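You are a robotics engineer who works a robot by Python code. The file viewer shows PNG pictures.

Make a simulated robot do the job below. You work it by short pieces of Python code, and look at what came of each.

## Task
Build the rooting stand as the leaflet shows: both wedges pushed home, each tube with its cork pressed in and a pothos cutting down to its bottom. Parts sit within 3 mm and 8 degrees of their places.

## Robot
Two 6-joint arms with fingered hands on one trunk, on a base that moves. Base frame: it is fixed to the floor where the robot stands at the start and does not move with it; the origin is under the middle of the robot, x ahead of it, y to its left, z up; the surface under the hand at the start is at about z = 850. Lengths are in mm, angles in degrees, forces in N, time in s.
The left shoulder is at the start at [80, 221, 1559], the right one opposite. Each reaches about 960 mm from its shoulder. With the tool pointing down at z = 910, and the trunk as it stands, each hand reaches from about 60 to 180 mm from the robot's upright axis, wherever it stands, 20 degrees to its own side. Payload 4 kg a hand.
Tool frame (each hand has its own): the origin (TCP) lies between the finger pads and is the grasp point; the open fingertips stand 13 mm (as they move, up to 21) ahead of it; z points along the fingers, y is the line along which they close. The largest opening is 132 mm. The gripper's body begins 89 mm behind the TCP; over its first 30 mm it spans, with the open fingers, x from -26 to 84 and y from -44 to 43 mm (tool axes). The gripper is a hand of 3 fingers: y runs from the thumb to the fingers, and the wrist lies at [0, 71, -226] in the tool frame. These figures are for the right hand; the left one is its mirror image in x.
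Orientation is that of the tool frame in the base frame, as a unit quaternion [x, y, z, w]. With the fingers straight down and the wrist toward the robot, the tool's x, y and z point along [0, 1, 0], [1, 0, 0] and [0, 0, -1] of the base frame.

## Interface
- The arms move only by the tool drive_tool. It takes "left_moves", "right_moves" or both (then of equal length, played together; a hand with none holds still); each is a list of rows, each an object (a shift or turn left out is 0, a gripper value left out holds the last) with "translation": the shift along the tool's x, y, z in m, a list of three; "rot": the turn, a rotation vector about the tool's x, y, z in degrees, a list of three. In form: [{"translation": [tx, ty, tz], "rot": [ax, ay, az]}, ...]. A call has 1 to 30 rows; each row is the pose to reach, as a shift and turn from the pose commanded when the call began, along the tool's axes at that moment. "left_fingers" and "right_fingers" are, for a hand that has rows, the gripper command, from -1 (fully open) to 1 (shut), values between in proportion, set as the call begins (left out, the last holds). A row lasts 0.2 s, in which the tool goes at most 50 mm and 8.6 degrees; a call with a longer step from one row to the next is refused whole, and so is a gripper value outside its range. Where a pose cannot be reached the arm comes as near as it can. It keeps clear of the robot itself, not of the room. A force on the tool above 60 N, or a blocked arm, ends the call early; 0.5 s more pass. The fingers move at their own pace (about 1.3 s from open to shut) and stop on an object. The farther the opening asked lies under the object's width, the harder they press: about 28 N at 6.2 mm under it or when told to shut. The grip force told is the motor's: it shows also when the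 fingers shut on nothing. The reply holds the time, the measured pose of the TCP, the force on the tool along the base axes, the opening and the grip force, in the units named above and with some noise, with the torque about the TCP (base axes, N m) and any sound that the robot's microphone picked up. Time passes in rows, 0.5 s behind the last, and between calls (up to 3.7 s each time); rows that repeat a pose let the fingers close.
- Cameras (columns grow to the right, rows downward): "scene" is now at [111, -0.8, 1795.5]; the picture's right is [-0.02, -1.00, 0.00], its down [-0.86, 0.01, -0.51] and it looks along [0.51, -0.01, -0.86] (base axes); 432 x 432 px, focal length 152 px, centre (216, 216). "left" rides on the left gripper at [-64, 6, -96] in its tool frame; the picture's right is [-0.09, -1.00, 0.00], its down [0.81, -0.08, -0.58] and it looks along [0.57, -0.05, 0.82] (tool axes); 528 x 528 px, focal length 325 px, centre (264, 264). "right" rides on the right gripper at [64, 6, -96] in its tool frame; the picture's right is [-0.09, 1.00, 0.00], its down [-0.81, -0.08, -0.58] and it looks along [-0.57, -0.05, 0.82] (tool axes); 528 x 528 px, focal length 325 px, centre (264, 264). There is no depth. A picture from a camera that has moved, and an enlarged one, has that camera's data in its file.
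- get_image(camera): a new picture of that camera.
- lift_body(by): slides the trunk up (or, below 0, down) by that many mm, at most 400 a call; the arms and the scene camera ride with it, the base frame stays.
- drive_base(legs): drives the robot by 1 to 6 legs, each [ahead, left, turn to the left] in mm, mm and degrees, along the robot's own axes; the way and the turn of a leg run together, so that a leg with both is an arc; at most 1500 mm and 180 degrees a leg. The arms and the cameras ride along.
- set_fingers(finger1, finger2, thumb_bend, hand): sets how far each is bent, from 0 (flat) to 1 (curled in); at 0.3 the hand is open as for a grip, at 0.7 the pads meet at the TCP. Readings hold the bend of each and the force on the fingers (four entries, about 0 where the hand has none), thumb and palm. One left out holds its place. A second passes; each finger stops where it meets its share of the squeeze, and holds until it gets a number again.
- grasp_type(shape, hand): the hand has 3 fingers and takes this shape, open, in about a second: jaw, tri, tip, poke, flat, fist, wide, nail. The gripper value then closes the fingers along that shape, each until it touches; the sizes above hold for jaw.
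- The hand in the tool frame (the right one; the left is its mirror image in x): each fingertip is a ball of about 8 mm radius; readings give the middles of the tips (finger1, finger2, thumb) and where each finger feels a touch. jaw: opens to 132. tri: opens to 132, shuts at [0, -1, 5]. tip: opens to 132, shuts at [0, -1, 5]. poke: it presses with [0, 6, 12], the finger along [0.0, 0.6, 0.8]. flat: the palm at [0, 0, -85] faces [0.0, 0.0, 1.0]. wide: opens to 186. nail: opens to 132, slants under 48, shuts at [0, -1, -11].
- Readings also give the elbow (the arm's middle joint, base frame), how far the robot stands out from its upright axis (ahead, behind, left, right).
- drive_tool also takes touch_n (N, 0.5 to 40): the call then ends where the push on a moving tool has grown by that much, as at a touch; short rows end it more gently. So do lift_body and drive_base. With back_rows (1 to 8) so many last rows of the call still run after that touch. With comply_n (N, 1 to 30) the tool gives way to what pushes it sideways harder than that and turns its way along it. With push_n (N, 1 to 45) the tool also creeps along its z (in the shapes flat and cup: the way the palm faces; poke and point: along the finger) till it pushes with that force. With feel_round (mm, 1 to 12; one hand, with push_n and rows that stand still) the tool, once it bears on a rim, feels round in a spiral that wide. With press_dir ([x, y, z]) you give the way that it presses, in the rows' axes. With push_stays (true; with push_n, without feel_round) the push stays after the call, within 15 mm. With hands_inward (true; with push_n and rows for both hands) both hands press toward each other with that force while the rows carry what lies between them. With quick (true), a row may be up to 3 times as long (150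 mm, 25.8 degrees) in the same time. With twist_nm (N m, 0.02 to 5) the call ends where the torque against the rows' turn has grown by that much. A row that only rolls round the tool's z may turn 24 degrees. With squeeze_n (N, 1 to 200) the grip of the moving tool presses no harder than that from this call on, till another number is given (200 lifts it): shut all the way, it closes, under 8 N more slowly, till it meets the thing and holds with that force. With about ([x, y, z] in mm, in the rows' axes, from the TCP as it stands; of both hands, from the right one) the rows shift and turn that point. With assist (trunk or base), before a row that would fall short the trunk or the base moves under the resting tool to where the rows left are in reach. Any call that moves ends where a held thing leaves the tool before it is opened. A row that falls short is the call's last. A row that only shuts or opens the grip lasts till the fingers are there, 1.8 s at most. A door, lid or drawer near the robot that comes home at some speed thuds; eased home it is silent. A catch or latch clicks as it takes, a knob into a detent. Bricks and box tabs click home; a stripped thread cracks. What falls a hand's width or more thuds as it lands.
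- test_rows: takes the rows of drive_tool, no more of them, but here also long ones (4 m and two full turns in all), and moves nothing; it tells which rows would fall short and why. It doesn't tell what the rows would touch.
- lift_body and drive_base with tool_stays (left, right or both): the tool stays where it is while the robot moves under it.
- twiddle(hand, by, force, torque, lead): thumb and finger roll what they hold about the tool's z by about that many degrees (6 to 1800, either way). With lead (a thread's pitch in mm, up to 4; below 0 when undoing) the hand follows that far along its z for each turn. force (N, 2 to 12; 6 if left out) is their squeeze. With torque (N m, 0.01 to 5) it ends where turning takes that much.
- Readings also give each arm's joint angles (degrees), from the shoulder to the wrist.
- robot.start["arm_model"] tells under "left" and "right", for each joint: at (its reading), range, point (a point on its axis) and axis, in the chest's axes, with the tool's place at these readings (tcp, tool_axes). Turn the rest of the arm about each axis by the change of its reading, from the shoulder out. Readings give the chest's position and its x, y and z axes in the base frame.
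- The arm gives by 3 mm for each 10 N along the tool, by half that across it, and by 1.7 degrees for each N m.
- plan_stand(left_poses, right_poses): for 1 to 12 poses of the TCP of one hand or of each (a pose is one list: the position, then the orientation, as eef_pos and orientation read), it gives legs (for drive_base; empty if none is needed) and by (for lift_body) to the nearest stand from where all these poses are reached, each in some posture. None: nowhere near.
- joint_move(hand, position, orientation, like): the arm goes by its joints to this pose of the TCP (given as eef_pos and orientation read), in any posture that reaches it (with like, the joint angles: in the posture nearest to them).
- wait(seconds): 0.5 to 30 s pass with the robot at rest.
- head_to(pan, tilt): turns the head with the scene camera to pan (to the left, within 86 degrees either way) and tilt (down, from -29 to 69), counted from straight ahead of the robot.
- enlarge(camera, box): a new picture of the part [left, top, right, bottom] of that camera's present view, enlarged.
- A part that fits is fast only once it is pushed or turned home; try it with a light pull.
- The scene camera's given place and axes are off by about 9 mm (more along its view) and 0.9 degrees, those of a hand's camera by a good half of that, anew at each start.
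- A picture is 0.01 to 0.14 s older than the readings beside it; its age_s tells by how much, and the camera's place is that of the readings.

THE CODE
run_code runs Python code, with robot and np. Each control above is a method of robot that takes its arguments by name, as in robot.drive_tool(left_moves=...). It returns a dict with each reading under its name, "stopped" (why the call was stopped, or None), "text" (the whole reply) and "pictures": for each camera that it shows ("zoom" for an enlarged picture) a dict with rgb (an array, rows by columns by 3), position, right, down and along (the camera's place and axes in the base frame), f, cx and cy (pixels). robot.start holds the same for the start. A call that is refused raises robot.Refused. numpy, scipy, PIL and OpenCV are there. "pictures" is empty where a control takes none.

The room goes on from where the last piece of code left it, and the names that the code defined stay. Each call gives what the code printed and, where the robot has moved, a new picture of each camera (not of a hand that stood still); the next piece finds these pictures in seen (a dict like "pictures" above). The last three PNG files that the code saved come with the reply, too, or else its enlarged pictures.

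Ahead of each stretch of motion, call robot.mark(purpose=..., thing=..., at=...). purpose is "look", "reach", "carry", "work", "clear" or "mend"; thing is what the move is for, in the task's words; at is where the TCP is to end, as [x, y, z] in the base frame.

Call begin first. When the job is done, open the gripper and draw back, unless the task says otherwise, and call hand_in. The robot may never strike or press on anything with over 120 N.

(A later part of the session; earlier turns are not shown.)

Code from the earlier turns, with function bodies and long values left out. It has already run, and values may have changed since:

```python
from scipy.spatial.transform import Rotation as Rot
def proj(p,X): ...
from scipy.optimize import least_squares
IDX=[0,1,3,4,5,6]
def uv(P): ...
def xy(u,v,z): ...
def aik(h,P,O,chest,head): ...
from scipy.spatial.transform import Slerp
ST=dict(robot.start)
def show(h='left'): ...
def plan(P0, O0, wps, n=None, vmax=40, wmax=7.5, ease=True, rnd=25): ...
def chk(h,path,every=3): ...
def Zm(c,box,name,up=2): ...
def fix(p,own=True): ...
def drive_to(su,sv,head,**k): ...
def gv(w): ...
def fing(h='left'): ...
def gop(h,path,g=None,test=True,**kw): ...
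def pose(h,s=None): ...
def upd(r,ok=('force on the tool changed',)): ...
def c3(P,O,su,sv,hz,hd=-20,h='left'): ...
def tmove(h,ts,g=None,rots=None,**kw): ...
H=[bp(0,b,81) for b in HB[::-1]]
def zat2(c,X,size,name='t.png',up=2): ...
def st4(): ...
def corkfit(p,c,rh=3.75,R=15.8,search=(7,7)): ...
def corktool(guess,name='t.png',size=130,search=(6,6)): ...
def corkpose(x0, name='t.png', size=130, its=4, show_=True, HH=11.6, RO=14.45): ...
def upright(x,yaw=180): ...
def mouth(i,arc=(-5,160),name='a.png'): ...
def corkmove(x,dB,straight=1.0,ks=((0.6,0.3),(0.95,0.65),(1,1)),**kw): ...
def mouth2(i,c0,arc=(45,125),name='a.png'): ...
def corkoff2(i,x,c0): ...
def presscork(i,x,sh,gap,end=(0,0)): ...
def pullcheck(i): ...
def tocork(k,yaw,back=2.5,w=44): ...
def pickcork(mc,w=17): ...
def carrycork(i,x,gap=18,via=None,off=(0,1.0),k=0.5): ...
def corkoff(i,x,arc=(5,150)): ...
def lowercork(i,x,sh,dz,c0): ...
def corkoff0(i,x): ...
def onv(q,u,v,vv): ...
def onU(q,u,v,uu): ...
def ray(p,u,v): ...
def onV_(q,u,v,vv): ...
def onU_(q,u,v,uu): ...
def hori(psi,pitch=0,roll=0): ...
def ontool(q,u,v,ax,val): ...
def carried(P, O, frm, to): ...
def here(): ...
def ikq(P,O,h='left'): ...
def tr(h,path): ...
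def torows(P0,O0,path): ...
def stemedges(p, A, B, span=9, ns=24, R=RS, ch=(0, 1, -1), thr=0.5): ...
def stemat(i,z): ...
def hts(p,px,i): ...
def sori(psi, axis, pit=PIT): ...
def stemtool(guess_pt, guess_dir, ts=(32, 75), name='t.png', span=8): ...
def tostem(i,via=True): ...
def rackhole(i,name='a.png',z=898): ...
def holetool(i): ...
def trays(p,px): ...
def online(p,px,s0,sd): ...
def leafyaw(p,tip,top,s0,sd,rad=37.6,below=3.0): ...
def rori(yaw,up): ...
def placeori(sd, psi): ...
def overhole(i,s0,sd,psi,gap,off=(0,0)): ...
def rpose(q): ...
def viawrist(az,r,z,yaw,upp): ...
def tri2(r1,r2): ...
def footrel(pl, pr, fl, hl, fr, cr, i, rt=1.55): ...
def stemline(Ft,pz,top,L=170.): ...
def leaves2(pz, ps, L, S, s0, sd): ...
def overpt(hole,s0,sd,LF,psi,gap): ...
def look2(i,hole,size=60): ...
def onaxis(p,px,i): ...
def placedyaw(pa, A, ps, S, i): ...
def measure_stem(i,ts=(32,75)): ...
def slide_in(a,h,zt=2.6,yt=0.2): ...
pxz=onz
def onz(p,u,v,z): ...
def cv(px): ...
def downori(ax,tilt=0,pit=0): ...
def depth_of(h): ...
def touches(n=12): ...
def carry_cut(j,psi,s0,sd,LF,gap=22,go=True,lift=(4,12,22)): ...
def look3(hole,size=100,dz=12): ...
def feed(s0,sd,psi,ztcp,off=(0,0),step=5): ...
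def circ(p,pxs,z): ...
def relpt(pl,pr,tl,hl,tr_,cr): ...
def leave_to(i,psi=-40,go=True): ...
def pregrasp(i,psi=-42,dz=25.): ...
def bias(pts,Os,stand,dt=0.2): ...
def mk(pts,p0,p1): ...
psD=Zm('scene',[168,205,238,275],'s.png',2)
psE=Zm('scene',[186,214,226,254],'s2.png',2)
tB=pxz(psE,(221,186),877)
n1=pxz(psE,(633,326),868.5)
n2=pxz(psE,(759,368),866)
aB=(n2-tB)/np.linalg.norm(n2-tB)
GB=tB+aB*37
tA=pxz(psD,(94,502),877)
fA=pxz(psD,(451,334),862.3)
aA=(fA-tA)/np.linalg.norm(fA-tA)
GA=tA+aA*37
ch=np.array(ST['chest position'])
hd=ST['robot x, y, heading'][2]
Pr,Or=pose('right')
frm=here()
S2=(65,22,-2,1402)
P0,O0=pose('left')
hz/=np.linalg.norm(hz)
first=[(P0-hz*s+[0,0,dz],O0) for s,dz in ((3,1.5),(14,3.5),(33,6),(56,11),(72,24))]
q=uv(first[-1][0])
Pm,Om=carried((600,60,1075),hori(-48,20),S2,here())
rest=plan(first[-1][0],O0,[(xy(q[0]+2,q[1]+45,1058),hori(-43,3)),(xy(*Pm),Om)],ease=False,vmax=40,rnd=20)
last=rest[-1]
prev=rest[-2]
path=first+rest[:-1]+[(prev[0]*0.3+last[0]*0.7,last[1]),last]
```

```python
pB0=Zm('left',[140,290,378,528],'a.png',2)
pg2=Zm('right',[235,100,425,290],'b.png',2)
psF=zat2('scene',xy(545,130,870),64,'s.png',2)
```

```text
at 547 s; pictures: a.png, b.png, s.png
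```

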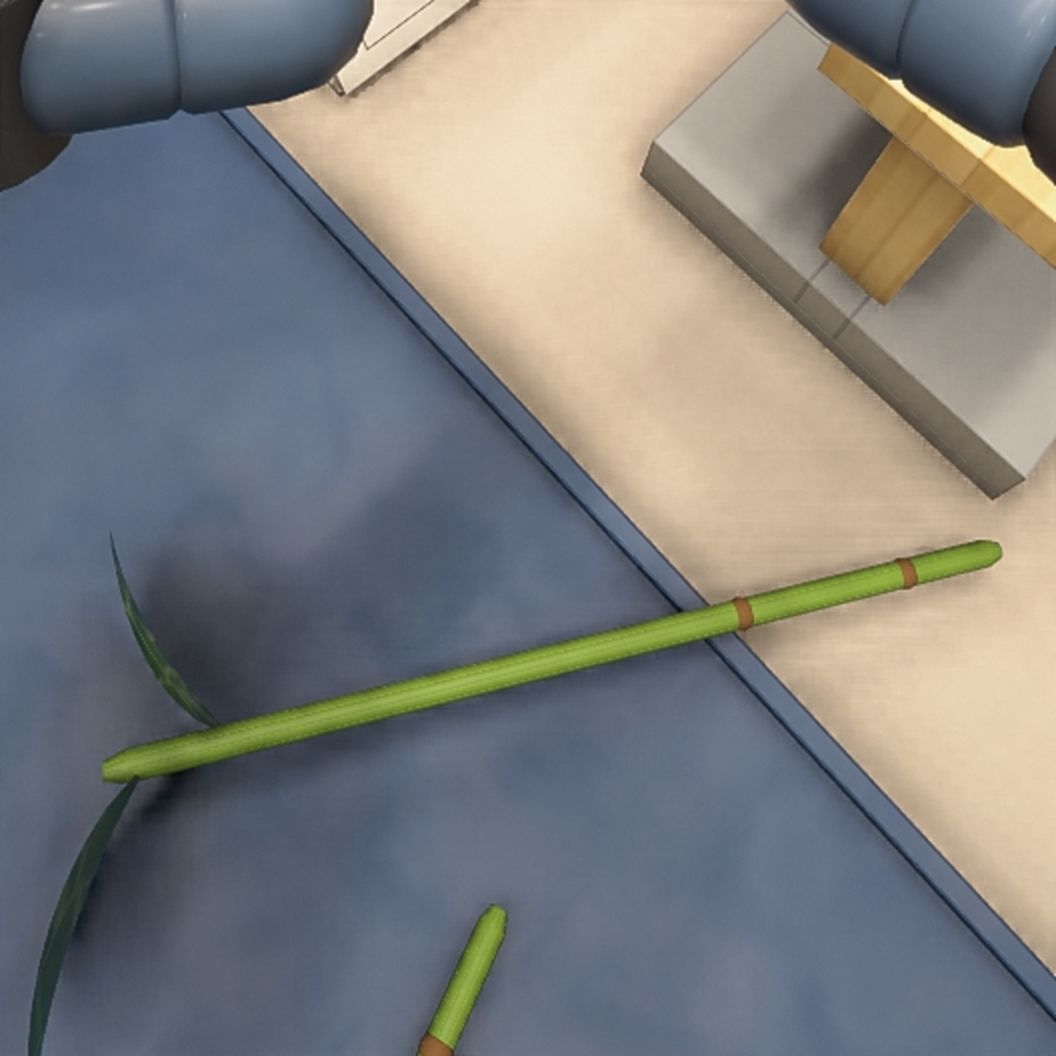

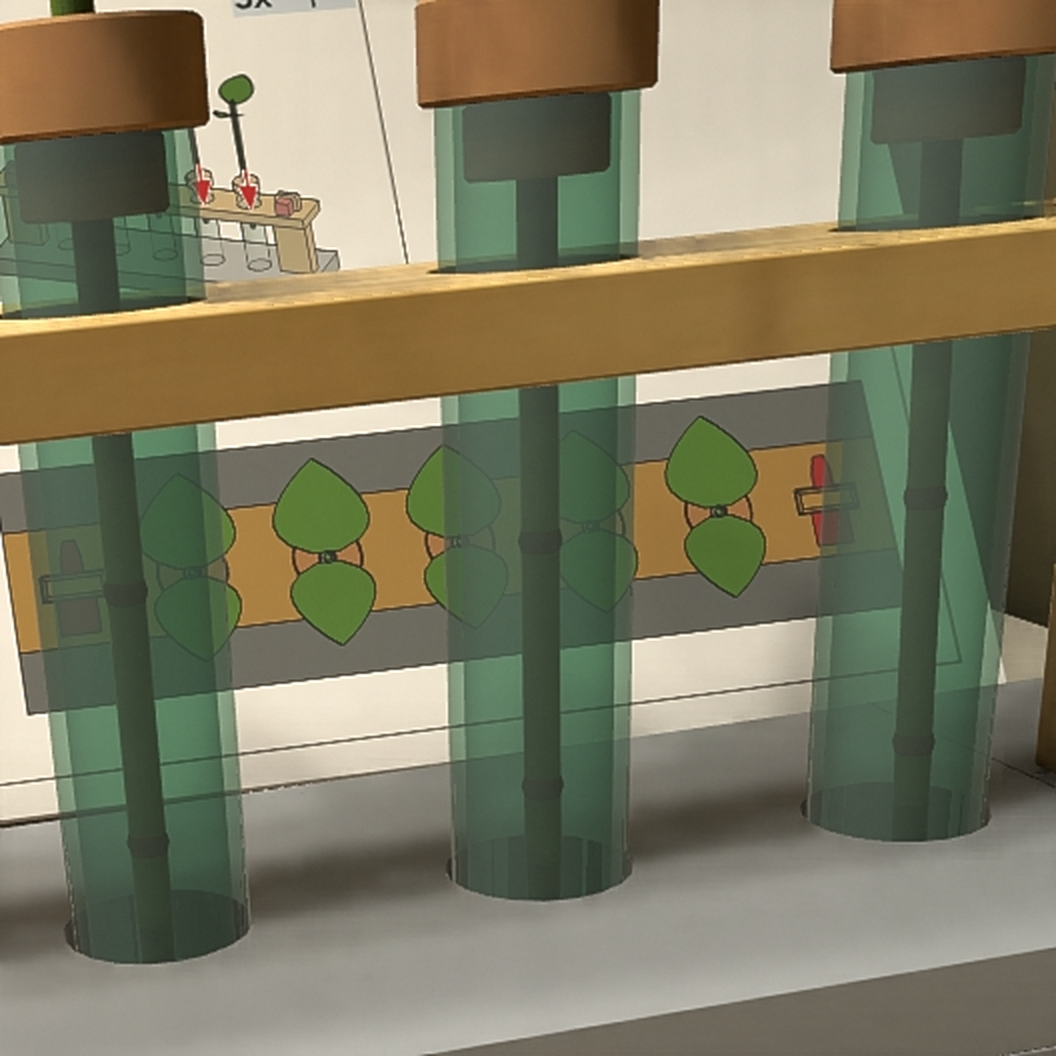

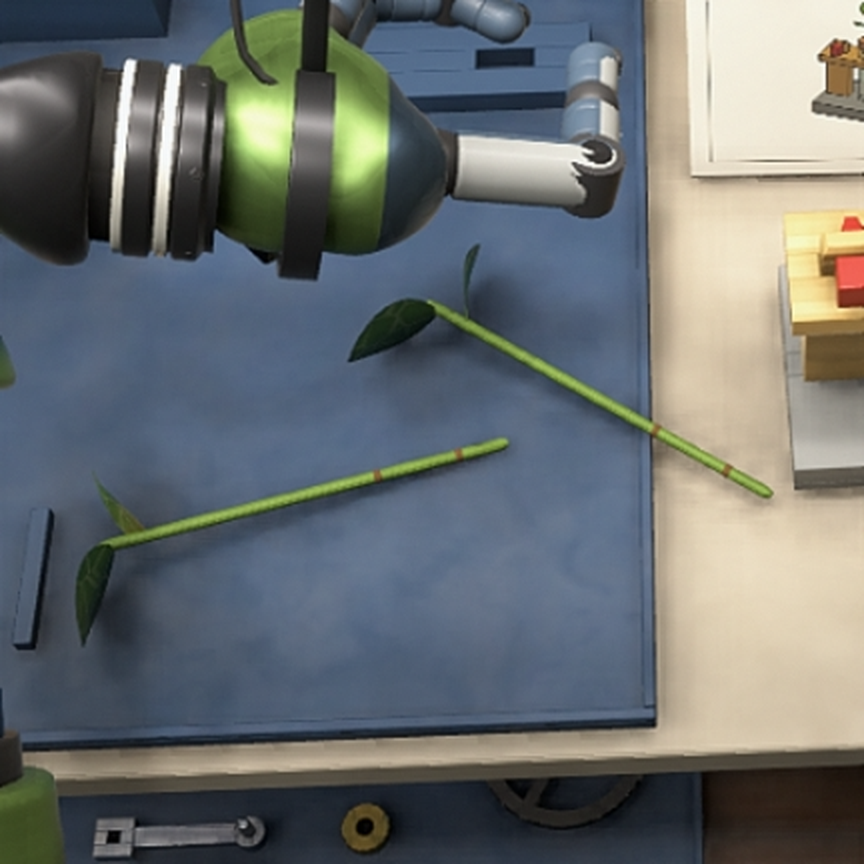

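```python
TS=np.array([0,115.3,150.3,171.0])
def linefit(p,pxs,ts,A0,a0):
    q=fix(p)
    def f(x):
        A=x[:3]; a=x[3:]/np.linalg.norm(x[3:]); return np.r_[(proj(q,np.array([xy(*(A+a*t)) for t in ts]))-np.array(pxs)).ravel(),np.linalg.norm(x[3:])-1]
    s=least_squares(f,np.r_[A0,a0]); A=s.x[:3]; a=s.x[3:]/np.linalg.norm(s.x[3:]); print('top',A.round(2),'dir',a.round(4),'foot',(A+171*a).round(2),'res',s.fun[:-1].round(1)); return A,a
tB2,aB2=linefit(pB0,[(104,772),(744,613),(908,573),(1001,550)],TS,tB,aB)
for l,s in zip([(104,772),(744,613),(908,573),(1001,550),(111,531)],[(429,303),(655,431),(728,471),(772,494),(478,243)]):
    X,e=tri2(ray(fix(pB0),*l),ray(fix(psF),*s)); print(uv(X).round(1),round(e,1))
X,e=tri2(ray(fix(pB0),497,905),ray(fix(psF),508,442)); print('foot A',uv(X).round(1),e)
```

```text
top [603.84 138.93 878.94] dir [-0.53 -0.84 -0.09] foot [512.55  -4.74 862.7 ] res [-0.  -0.1 -0.2  0.5  0.6 -0.3 -0.4 -0.1]
[603.4 138.7 882.1] 2.4
[542.4  42.2 868.8] 1.5
[523.6  12.6 864.3] 2.2
[512.4  -4.9 862.4] 2.7
[632.1 116.1 883. ] 0.8
foot A [543.5 105.7 863.6] 1.9488702319036348
at 547 s; pictures: none, as the robot has not moved
```

```python
TAU=-33
GB=tB2+aB2*37; OB=downori(aB2,TAU); TB=xy(*GB)-OB@np.array([0,0.0,4.2]); SB=TB-OB[:,2]*50
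ch=np.array(ST['chest position']); hd=ST['robot x, y, heading'][2]
o,D=aik('left',SB,OB,ch,hd); qB=o[0]; print(qB.round(1),aik('left',TB,OB,ch,hd)[0][0].round(1))
P0,O0=pose('left')
path=plan(P0,O0,[(SB-OB[:,2]*35+[0,0,10],Slerp([0,1],Rot.from_matrix(np.array([O0,OB])))(0.9).as_matrix()),(SB,OB)],vmax=40,wmax=7.2)
print(len(path),tr('left',path+[(TB,OB)])); chk('left',path,2)
HANDPTS=np.array([(0,-60,-45),(0,-25,4),(12,25,5),(-12,25,5),(25,55,-45),(-25,55,-45),(41,0,-100),(41,0,-130),(-85,6,-96),(48,45,-185),(0,71,-270),(0,120,-226),(45,71,-226),(-45,71,-226),(0,-44,-100)],float)
def sweep(path,extra=()):
    X=np.array([[uv(P+O@p) for p in list(HANDPTS)+list(extra)] for P,O in path]).reshape(-1,3)
    m=X[:,1]<40; lf=(680+0.58*(X[:,2]-857)-X[:,0])[m&(X[:,2]<1130)]
    st=(X[:,0]>520)&(X[:,0]<622)&(X[:,1]<5)
    print('lowest',X[X[:,2].argmin()].round(),'leaflet gap',lf.min().round() if len(lf) else None,'lowest over stand',X[st][X[st][:,2].argmin()].round() if st.any() else None,'highest',X[:,2].max().round(),'rightmost',X[X[:,1].argmin()].round())
sweep(path+[(TB,OB)])
```

```text
[-20.2  27.1   0.   79.2  -4.1 -98.2 168.5] [-19.3  21.9   0.   80.3  -3.9 -94.1 167.8]
21 every row is in reach
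0 [ 600.   61. 1074.] wrist [ 506.  261. 1156.] D438 [  5.   1. 117.  77. -99.  42.]
2 [ 603.   62. 1061.] wrist [ 485.  239. 1166.] D415 [  2.  -2. 122.  68. -91.  54.]
4 [ 605.   64. 1048.] wrist [ 472.  210. 1178.] D398 [ -4.  -3. 125.  57. -84.  69.]
6 [ 608.   66. 1035.] wrist [ 469.  177. 1190.] D393 [ -9.  -2. 126.  44. -81.  86.]
8 [ 610.   68. 1021.] wrist [ 476.  143. 1201.] D400 [-15.   1. 125.  31. -81. 103.]
10 [ 612.   69. 1008.] wrist [ 493.  111. 1208.] D420 [-19.   6. 121.  19. -84. 118.]
12 [615.  71. 995.] wrist [ 520.   81. 1211.] D451 [-21.  11. 115.  10. -88. 131.]
14 [617.  73. 982.] wrist [ 555.   56. 1209.] D490 [-22.  16. 107.   4. -92. 143.]
16 [620.  75. 968.] wrist [ 595.   38. 1200.] D534 [-22.  22.  97.  -1. -96. 153.]
18 [616.  81. 945.] wrist [ 632.   31. 1176.] D578 [-21.  26.  86.  -3. -98. 163.]
20 [607.  88. 921.] wrist [ 649.   36. 1147.] D601 [-20.  27.  79.  -4. -98. 169.]
lowest [603.  98. 862.] leaflet gap 65.0 lowest over stand [ 618.   -3. 1072.] highest 1252.0 rightmost [ 609.   -4. 1122.]
at 547 s; pictures: scene
```

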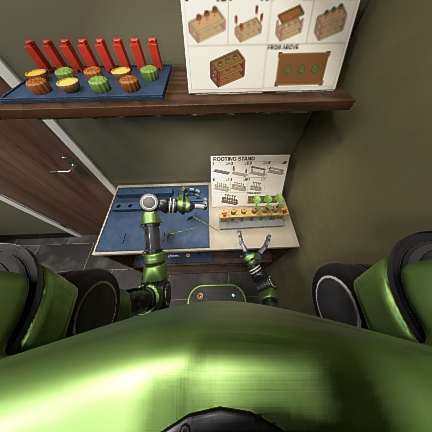

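```python
TAU=-27
OB=downori(aB2,TAU); TB=xy(*GB)-OB@np.array([0,0.0,4.2]); SB=TB-OB[:,2]*42
robot.mark(purpose='mend',thing='fallen pothos cutting',at=TB.tolist())
r=upd(robot.grasp_type(shape='tip',hand='left'))
P0,O0=pose('left')
path=plan(P0,O0,[(SB-OB[:,2]*35+[0,0,10],Slerp([0,1],Rot.from_matrix(np.array([O0,OB])))(0.9).as_matrix()),(SB,OB)],vmax=40,wmax=7.2)
print(len(path),tr('left',path+[(TB,OB)]))
gop('left',path,g=gv(16))
pB1=Zm('left',[110,60,430,380],'a.png',2)
pts=[xy(*(tB2+aB2*t)) for t in TS]; print(proj(fix(pB1),np.array(pts)).round())
```

```text
21 every row is in reach
t=552.6 stop=None left uvz=[601.16  93.07 918.74] F=[ 0.34 -0.26 -0.2 ] M=[ 0.    0.   -0.01] gap=14.7 grip=0.1 q=[-20.4, 21.6, 0.0, 88.7, -3.3, -96.4, 168.2] z=[-0.33  0.32 -0.89] y=[-0.78  0.44  0.45]
[[ 557.  158.]
 [ 476.  844.]
 [ 461.  970.]
 [ 454. 1034.]]
at 553 s; pictures: scene, left, a.png
```

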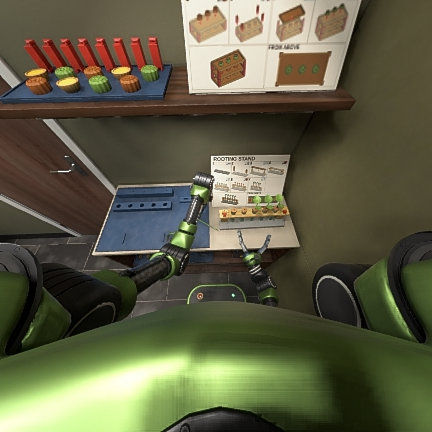

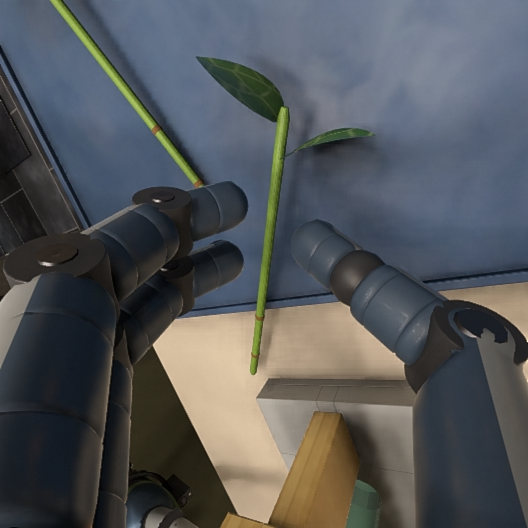

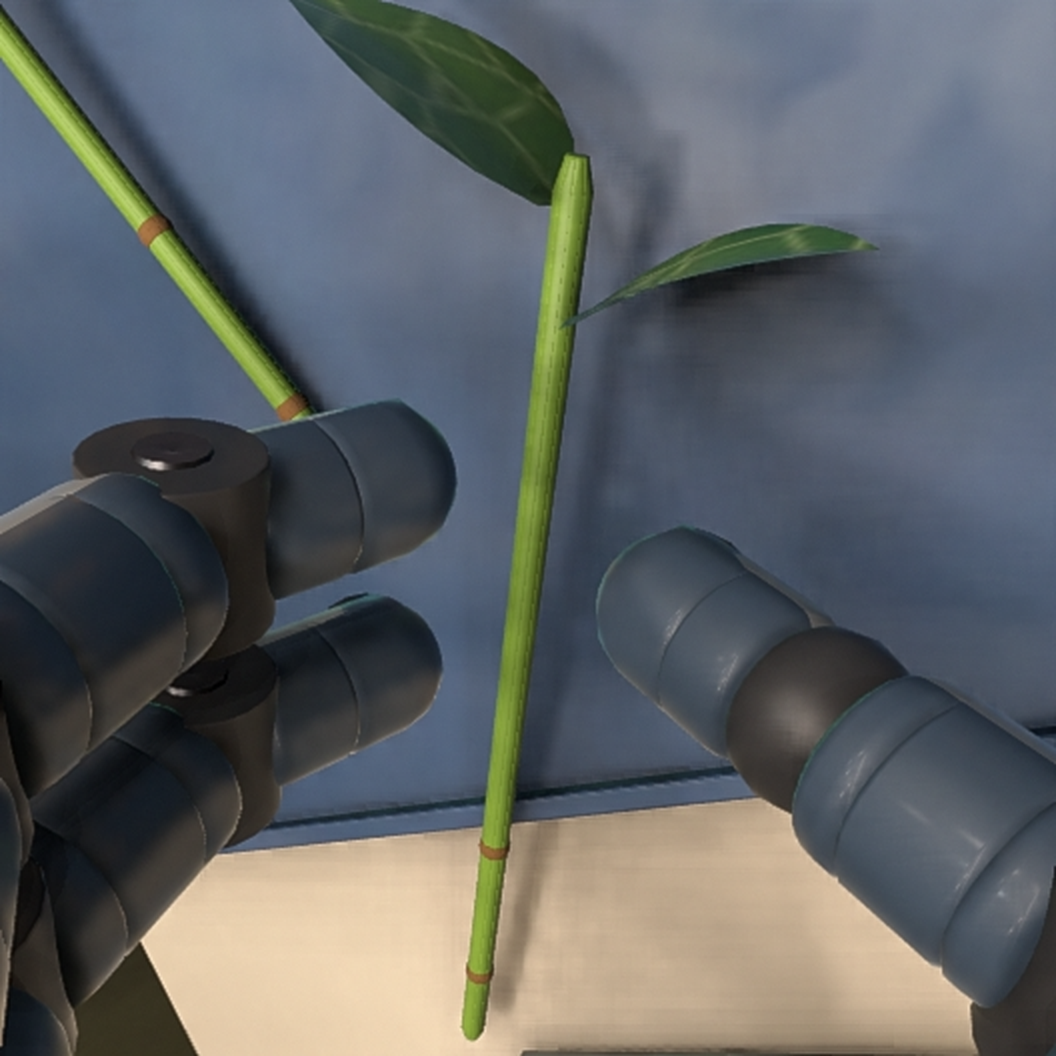

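```python
pT=Zm('left',[240,85,330,175],'a.png',2); pN=Zm('left',[212,295,302,385],'b.png',2)
```

```text
at 553 s; pictures: a.png, b.png
```

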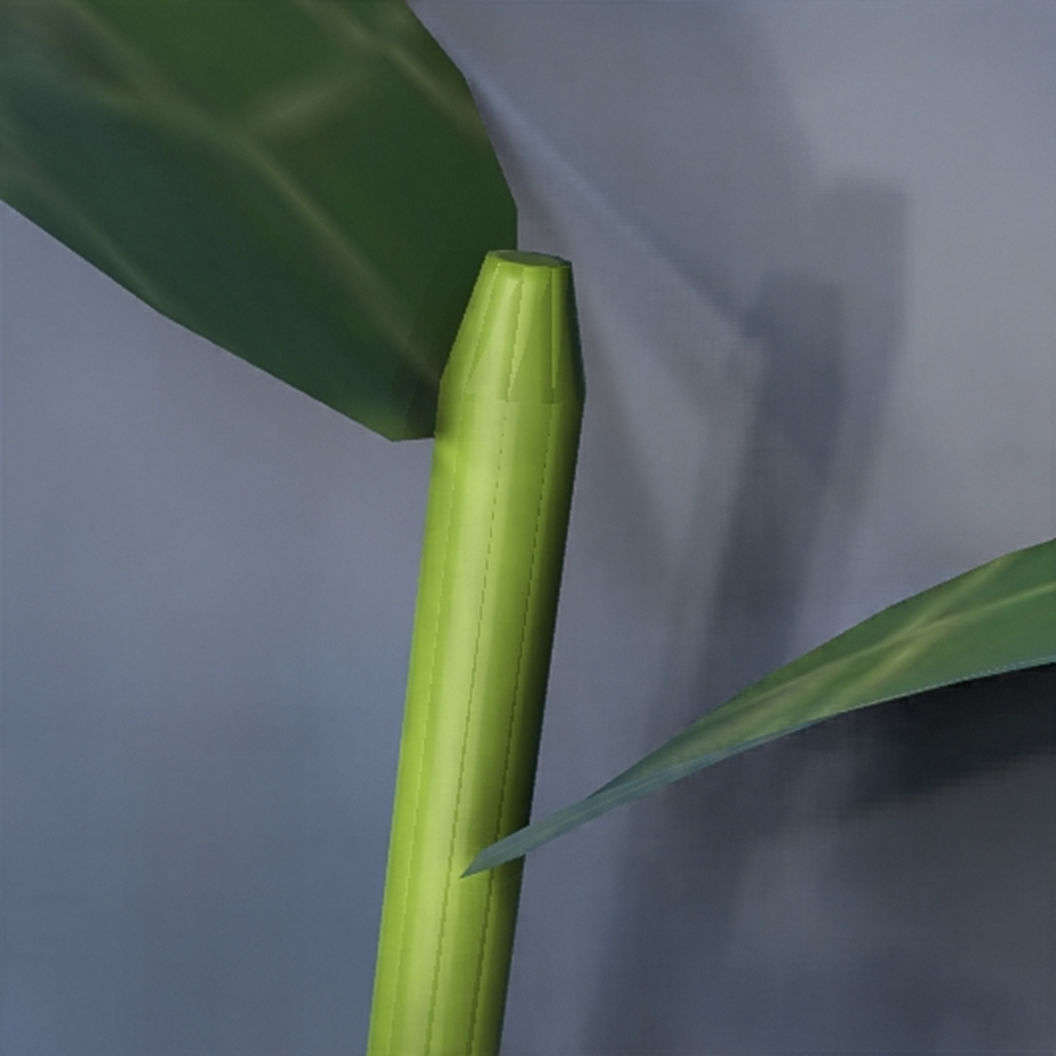

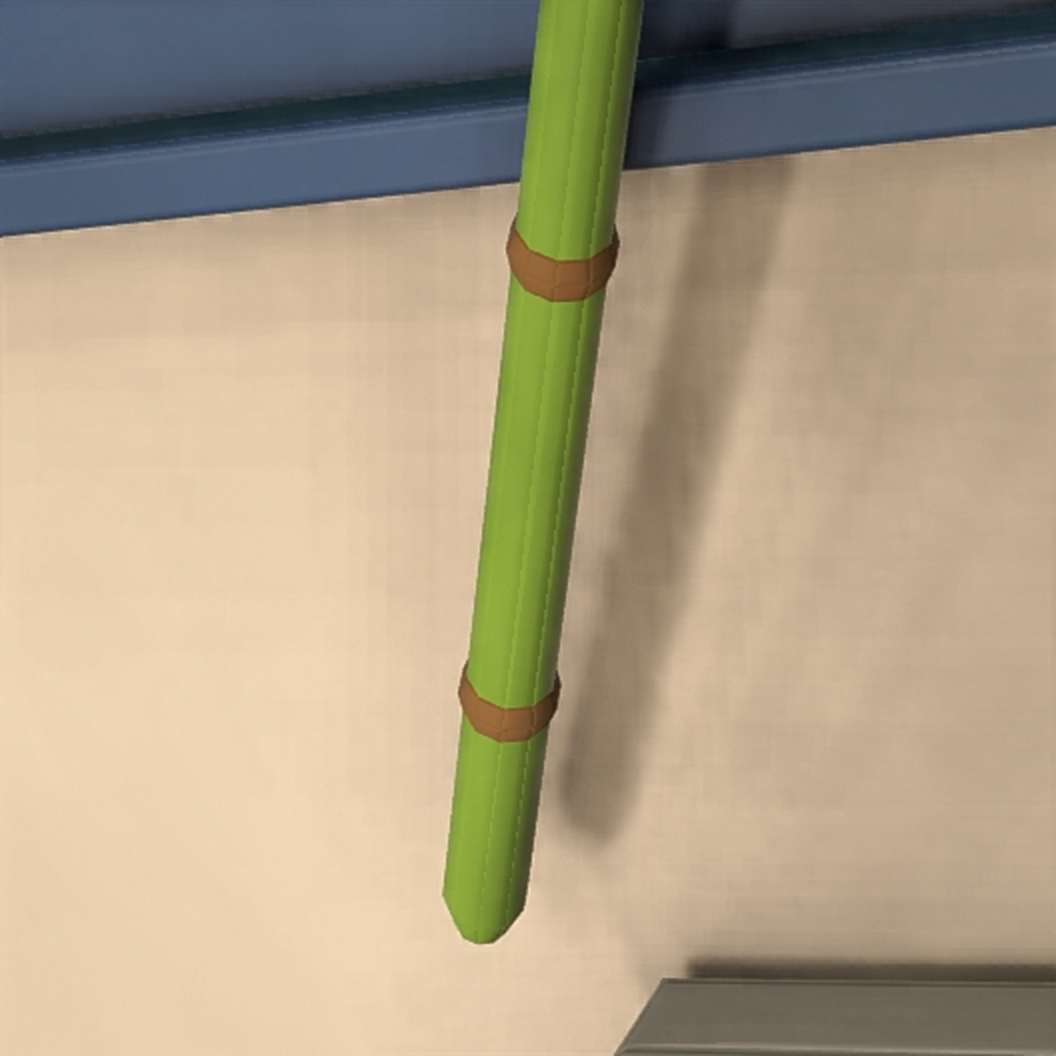

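```python
q0=robot.get_image(camera='left')['pictures']['left']; q0['cam']='left'; q0f=fix(q0); Pq,Oq=pose('left')
camT=Oq.T@(q0f['position']-Pq); RT=Oq.T@np.stack([q0f['right'],q0f['down'],q0f['along']],1); fT=q0f['f']
def projT(X):
    c=(np.atleast_2d(X)-camT)@RT; return np.stack([q0f['cx']+fT*c[:,0]/c[:,2],q0f['cy']+fT*c[:,1]/c[:,2]],1)
def raw(box,px): return np.array(box[:2])+np.array(px)*(box[2]-box[0])/1056
def toolline(px4,z0,slope=None):
    def pts(x):
        s0=np.array([0,x[0],x[1]]); a=np.array([1,x[2],x[3]]); a=a/np.linalg.norm(a); out=[]
        for t,R_ in zip(TS,(0,2.85,2.85,1.55)):
            X=s0+a*(x[4]+t); w=camT-X; w=w-a*(w@a); out.append(X+R_*w/np.linalg.norm(w))
        return np.array(out)
    f=lambda x:np.r_[(projT(pts(x))-np.array(px4)).ravel()/0.15,0 if slope is None else (x[3]-slope)/0.004]
    s=least_squares(f,[0,z0,0,0,-37]); x=s.x; print('y %.2f z %.2f slopes %.4f %.4f top %.1f'%tuple(x),'res',(s.fun[:-1]*0.15).round(2)); return x
print('held, true z -11.0:'); bx=[190,380,300,490]
toolline([raw([120,40,440,360],(540,360)),raw(bx,(588,334)),raw(bx,(540,700)),raw(bx,(516,867))],-11)
bt=[240,85,330,175]; bn=[212,295,302,385]; px4=[raw(bt,(529,259)),raw(bn,(565,281)),raw(bn,(509,724)),raw(bn,(483,944))]
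x=toolline(px4,46); aT=Oq.T@xy(*aB2); print('expected',(Oq.T@(xy(*GB)-Pq)).round(2),(aT/aT[0]).round(4)); x2=toolline(px4,46,aT[2]/aT[0])
```

```text
held, true z -11.0:
y 0.57 z -9.86 slopes -0.0089 -0.0183 top -35.9 res [ 0.06  0.01 -0.3  -0.28 -0.12  0.62  0.36 -0.36]
y -2.73 z 49.31 slopes -0.0081 -0.0091 top -36.3 res [ 0.03  0.01 -0.17 -0.22  0.03  0.48  0.11 -0.28]
expected [ 1.12  0.17 48.84] [ 1.    0.   -0.01]
y -2.71 z 49.15 slopes -0.0082 -0.0079 top -36.3 res [ 0.04  0.01 -0.18 -0.18  0.03  0.48  0.11 -0.31]
at 553 s; pictures: none, as the robot has not moved
```

```python
ref=[raw([120,40,440,360],(540,360)),raw(bx,(588,334)),raw(bx,(540,700)),raw(bx,(516,867))]
def calib(th):
    s0_=np.array([0,0.6,-11.0]); a=np.array([1,-0.008,th]); a/=np.linalg.norm(a); out=[]
    for px,R_ in zip(ref,(0,2.85,2.85,1.55)):
        def f(t):
            X=s0_+a*t[0]; w=camT-X; w=w-a*(w@a); return (projT(X+R_*w/np.linalg.norm(w))[0]-px)
        out.append(least_squares(f,[50.]).x[0])
    return np.array(out)-out[0],out[0]
for th in (-0.012,-0.005,0.002):
    TS,t0=calib(th); print(th,TS.round(2),round(t0,1)); toolline(px4,46); toolline(px4,46,aT[2]/aT[0])
```

```text
-0.012 [  0.   114.75 149.11 171.13] -36.3
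y -2.58 z 47.26 slopes -0.0090 0.0025 top -36.7 res [ 0.04  0.   -0.21  0.05  0.11 -0.15  0.06  0.1 ]
y -2.61 z 47.75 slopes -0.0087 -0.0013 top -36.6 res [ 0.03  0.02 -0.19 -0.08  0.11 -0.14  0.05  0.21]
-0.005 [  0.   115.73 150.84 173.43] -36.3
y -2.58 z 47.30 slopes -0.0098 0.0140 top -36.8 res [ 0.04  0.   -0.21  0.04  0.1  -0.14  0.06  0.1 ]
y -2.66 z 48.44 slopes -0.0092 0.0055 top -36.5 res [ 0.03  0.04 -0.17 -0.24  0.1  -0.12  0.04  0.34]
0.002 [  0.   116.74 152.63 175.81] -36.4
y -2.58 z 47.32 slopes -0.0106 0.0256 top -36.8 res [ 0.04  0.   -0.2   0.04  0.1  -0.14  0.07  0.1 ]
y -2.71 z 49.13 slopes -0.0097 0.0124 top -36.4 res [ 0.02  0.06 -0.15 -0.4   0.1  -0.1   0.02  0.47]
at 553 s; pictures: none, as the robot has not moved
```

```python
TS,t0=calib(-0.012)
D=np.array([0,-2.7,47.5-4.2-5])
tmove('left',[(0,D[1]*fy,D[2]*f) for fy,f in ((0.4,0.2),(0.9,0.55),(1,0.83),(1,0.96),(1,1))],g=gv(11))
bt=[240,100,330,190]; bn=[205,345,295,435]
pT=Zm('left',bt,'a.png',2); pN=Zm('left',bn,'b.png',2); print(ST['left_fingertips'])
```

```text
t=554.1 stop=None left uvz=[587.27 102.14 883.36] F=[-0.58 -0.18  0.5 ] M=[-0.01 -0.    0.01] gap=10.9 grip=0.1 q=[-19.9, 18.4, 0.0, 87.5, -3.1, -91.9, 168.0] z=[-0.33  0.32 -0.89] y=[-0.78  0.44  0.45]
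[[-11.9, 13.6, 5.4], [12.2, 14.0, 6.5], [-0.5, -15.3, 4.2]]
at 554 s; pictures: scene, left, a.png, b.png
```

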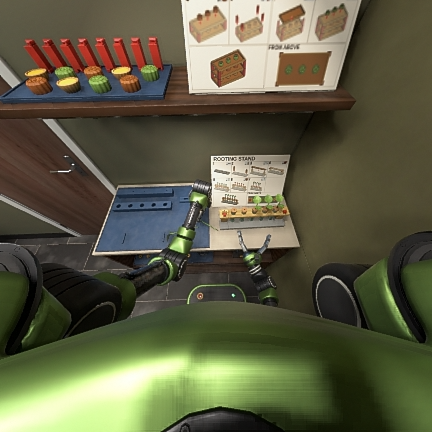

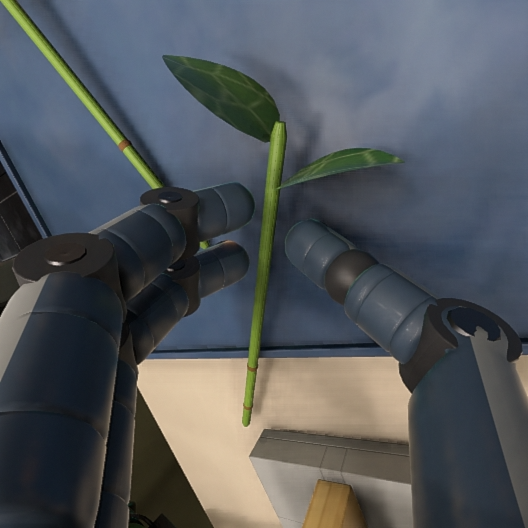

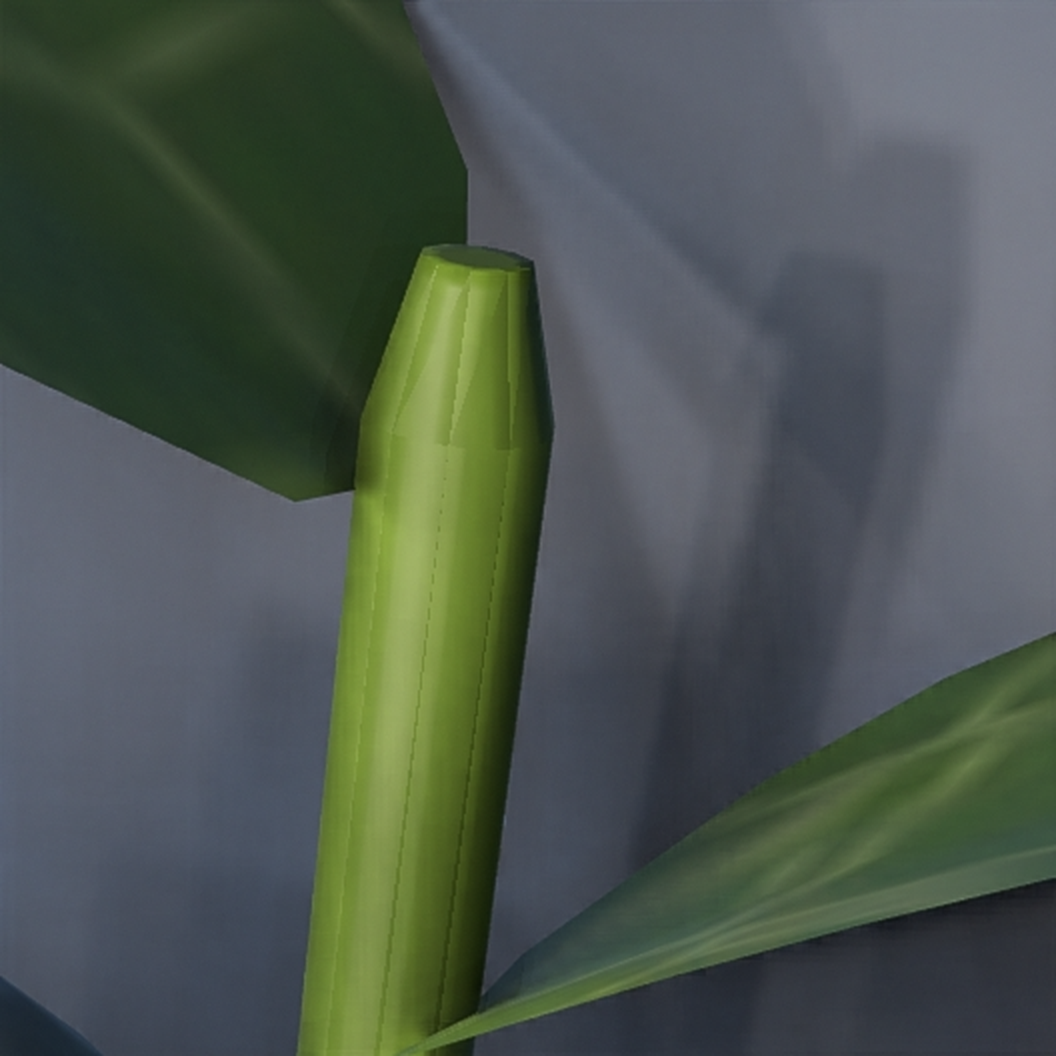

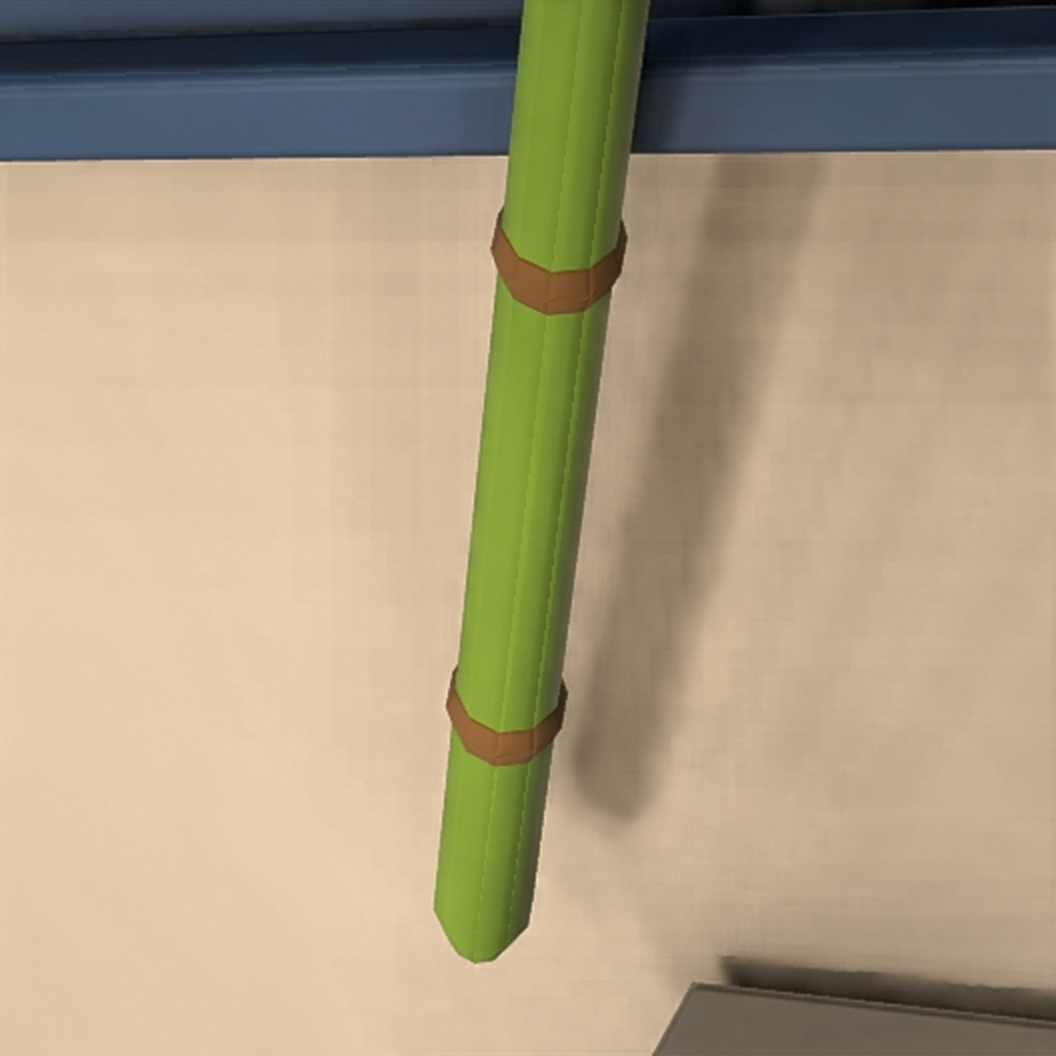

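```python
x=toolline([raw(bt,(478,257)),raw(bn,(558,301)),raw(bn,(505,755)),raw(bn,(478,964))],9)
P0,O0=pose('left'); print('thumb low point',uv(P0+O0@np.array(ST['left_fingertips'][2]))[2]-8, 'stem',uv(P0+O0@np.array([0,x[0],x[1]])))
```

```text
y 0.93 z 8.76 slopes -0.0097 0.0078 top -38.8 res [ 0.04  0.   -0.18  0.08 -0.04 -0.26  0.18  0.18]
thumb low point 864.7929542062127 stem [583.63 105.35 876.02]
at 554 s; pictures: none, as the robot has not moved
```

```python
D=np.array([-1.6,0.6,4.4])
tmove('left',[D*f for f in (0.35,0.7,0.92,1)],touch_n=2.5); fing()
pT=Zm('left',bt,'a.png',2); bn=[203,355,293,445]; pN=Zm('left',bn,'b.png',2)
```

```text
t=555.1 stop=None left uvz=[588.79 106.12 880.3 ] F=[ 0.46 -0.44  0.1 ] M=[-0.01 -0.01 -0.03] gap=10.8 grip=0.1 q=[-19.5, 17.9, 0.0, 87.7, -3.0, -91.6, 167.6] z=[-0.33  0.32 -0.89] y=[-0.78  0.44  0.45]
[[-11.9, 13.6, 5.4], [12.2, 14.0, 6.5], [0.1, -14.2, 3.9]] [0.0, 0.1, 0.0, 0.1, 1.5, 0.0] {'left_touch': [None, None, [5.5, -15.7, 15.0]]}
at 555 s; pictures: scene, left, a.png, b.png
```

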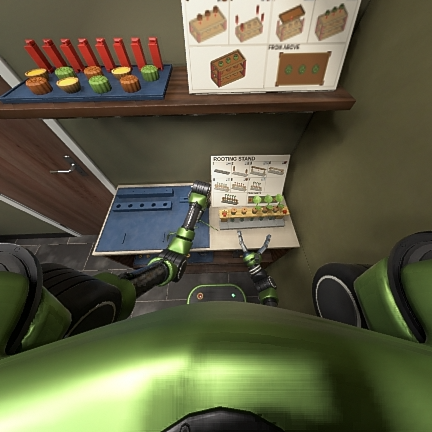

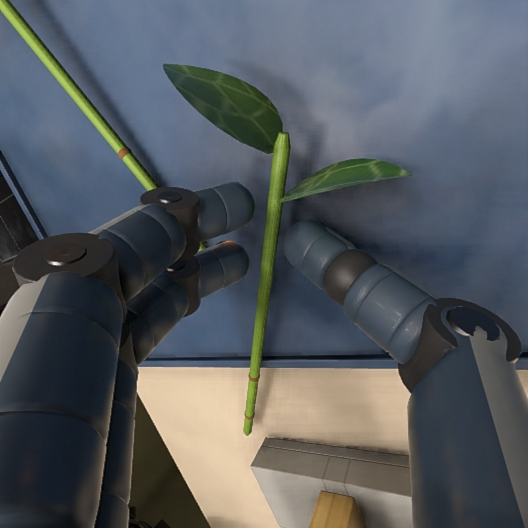

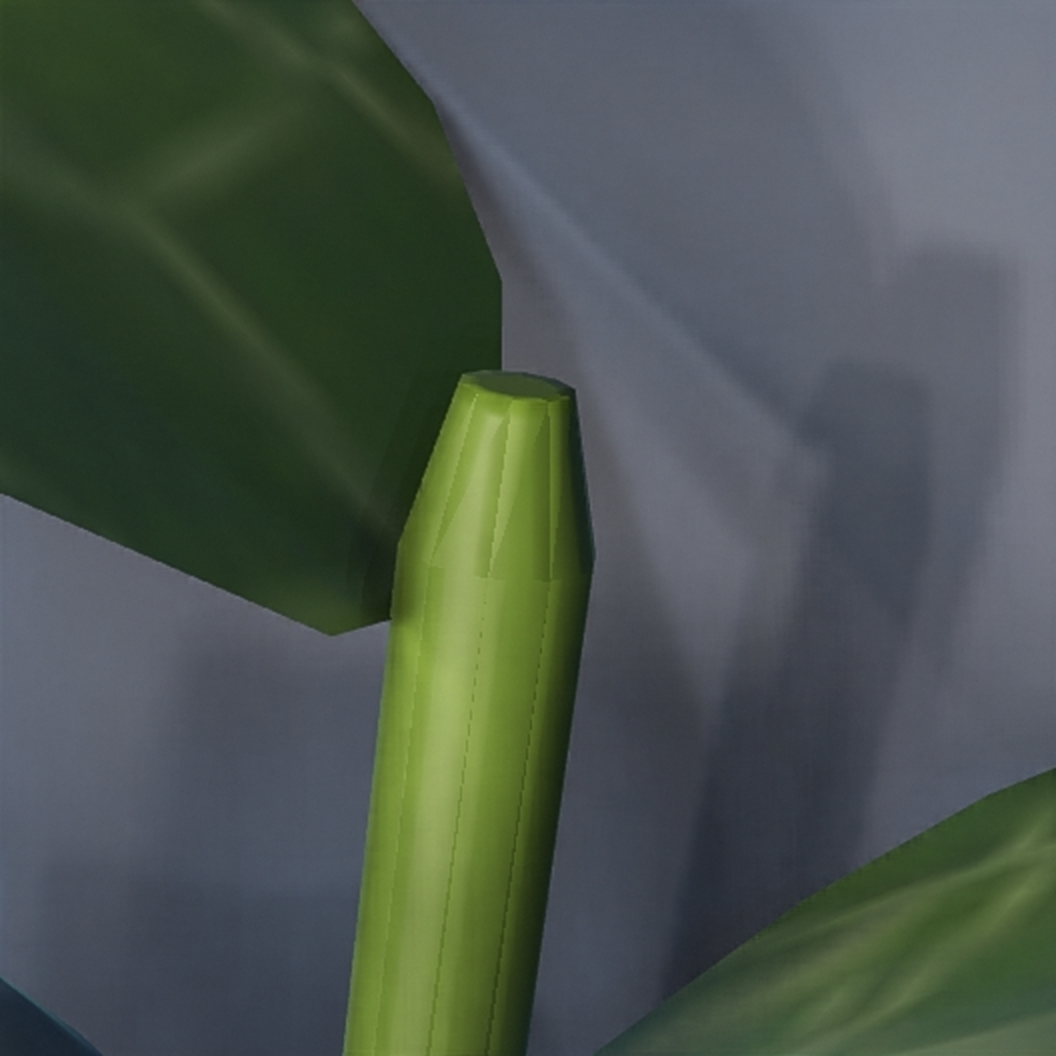

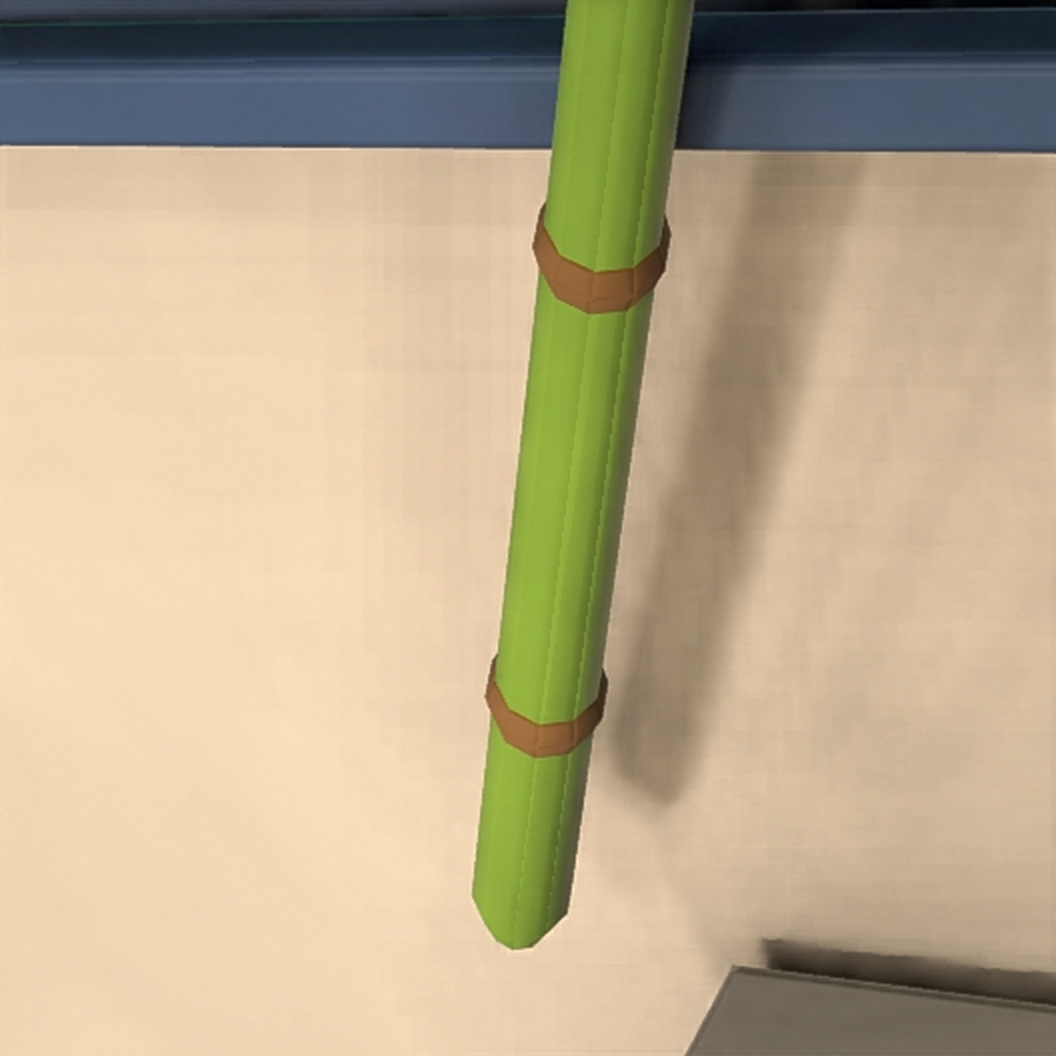

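```python
x=toolline([raw(bt,(518,386)),raw(bn,(600,302)),raw(bn,(545,749)),raw(bn,(517,950))],4.5)
if 3.3<x[1]<5.6:
    tmove('left',[(0,0,0)],g=gv(2.5),squeeze_n=5); fing()
    pT=Zm('left',bt,'a.png',2); pN=Zm('left',bn,'b.png',2)
```

```text
y -0.12 z 4.29 slopes -0.0102 0.0096 top -36.8 res [ 0.03 -0.   -0.16  0.13 -0.05 -0.36  0.18  0.24]
t=556.1 stop=None left uvz=[586.86 107.34 879.15] F=[ 0.71 -0.01 -0.1 ] M=[-0.    0.01 -0.04] gap=4.3 grip=4.8 q=[-19.5, 17.8, 0.0, 87.8, -3.1, -91.6, 167.6] z=[-0.33  0.32 -0.89] y=[-0.78  0.44  0.45]
[[-12.2, 8.5, 5.1], [12.1, 8.6, 5.2], [0.0, -10.4, 3.2]] [2.0, 1.9, 0.0, 0.1, 3.8, 0.1] {'left_touch': [[-11.5, 2.5, 4.4], [11.9, 3.5, 4.8], [0.3, -2.7, 3.9]]}
at 556 s; pictures: scene, left, a.png, b.png
```

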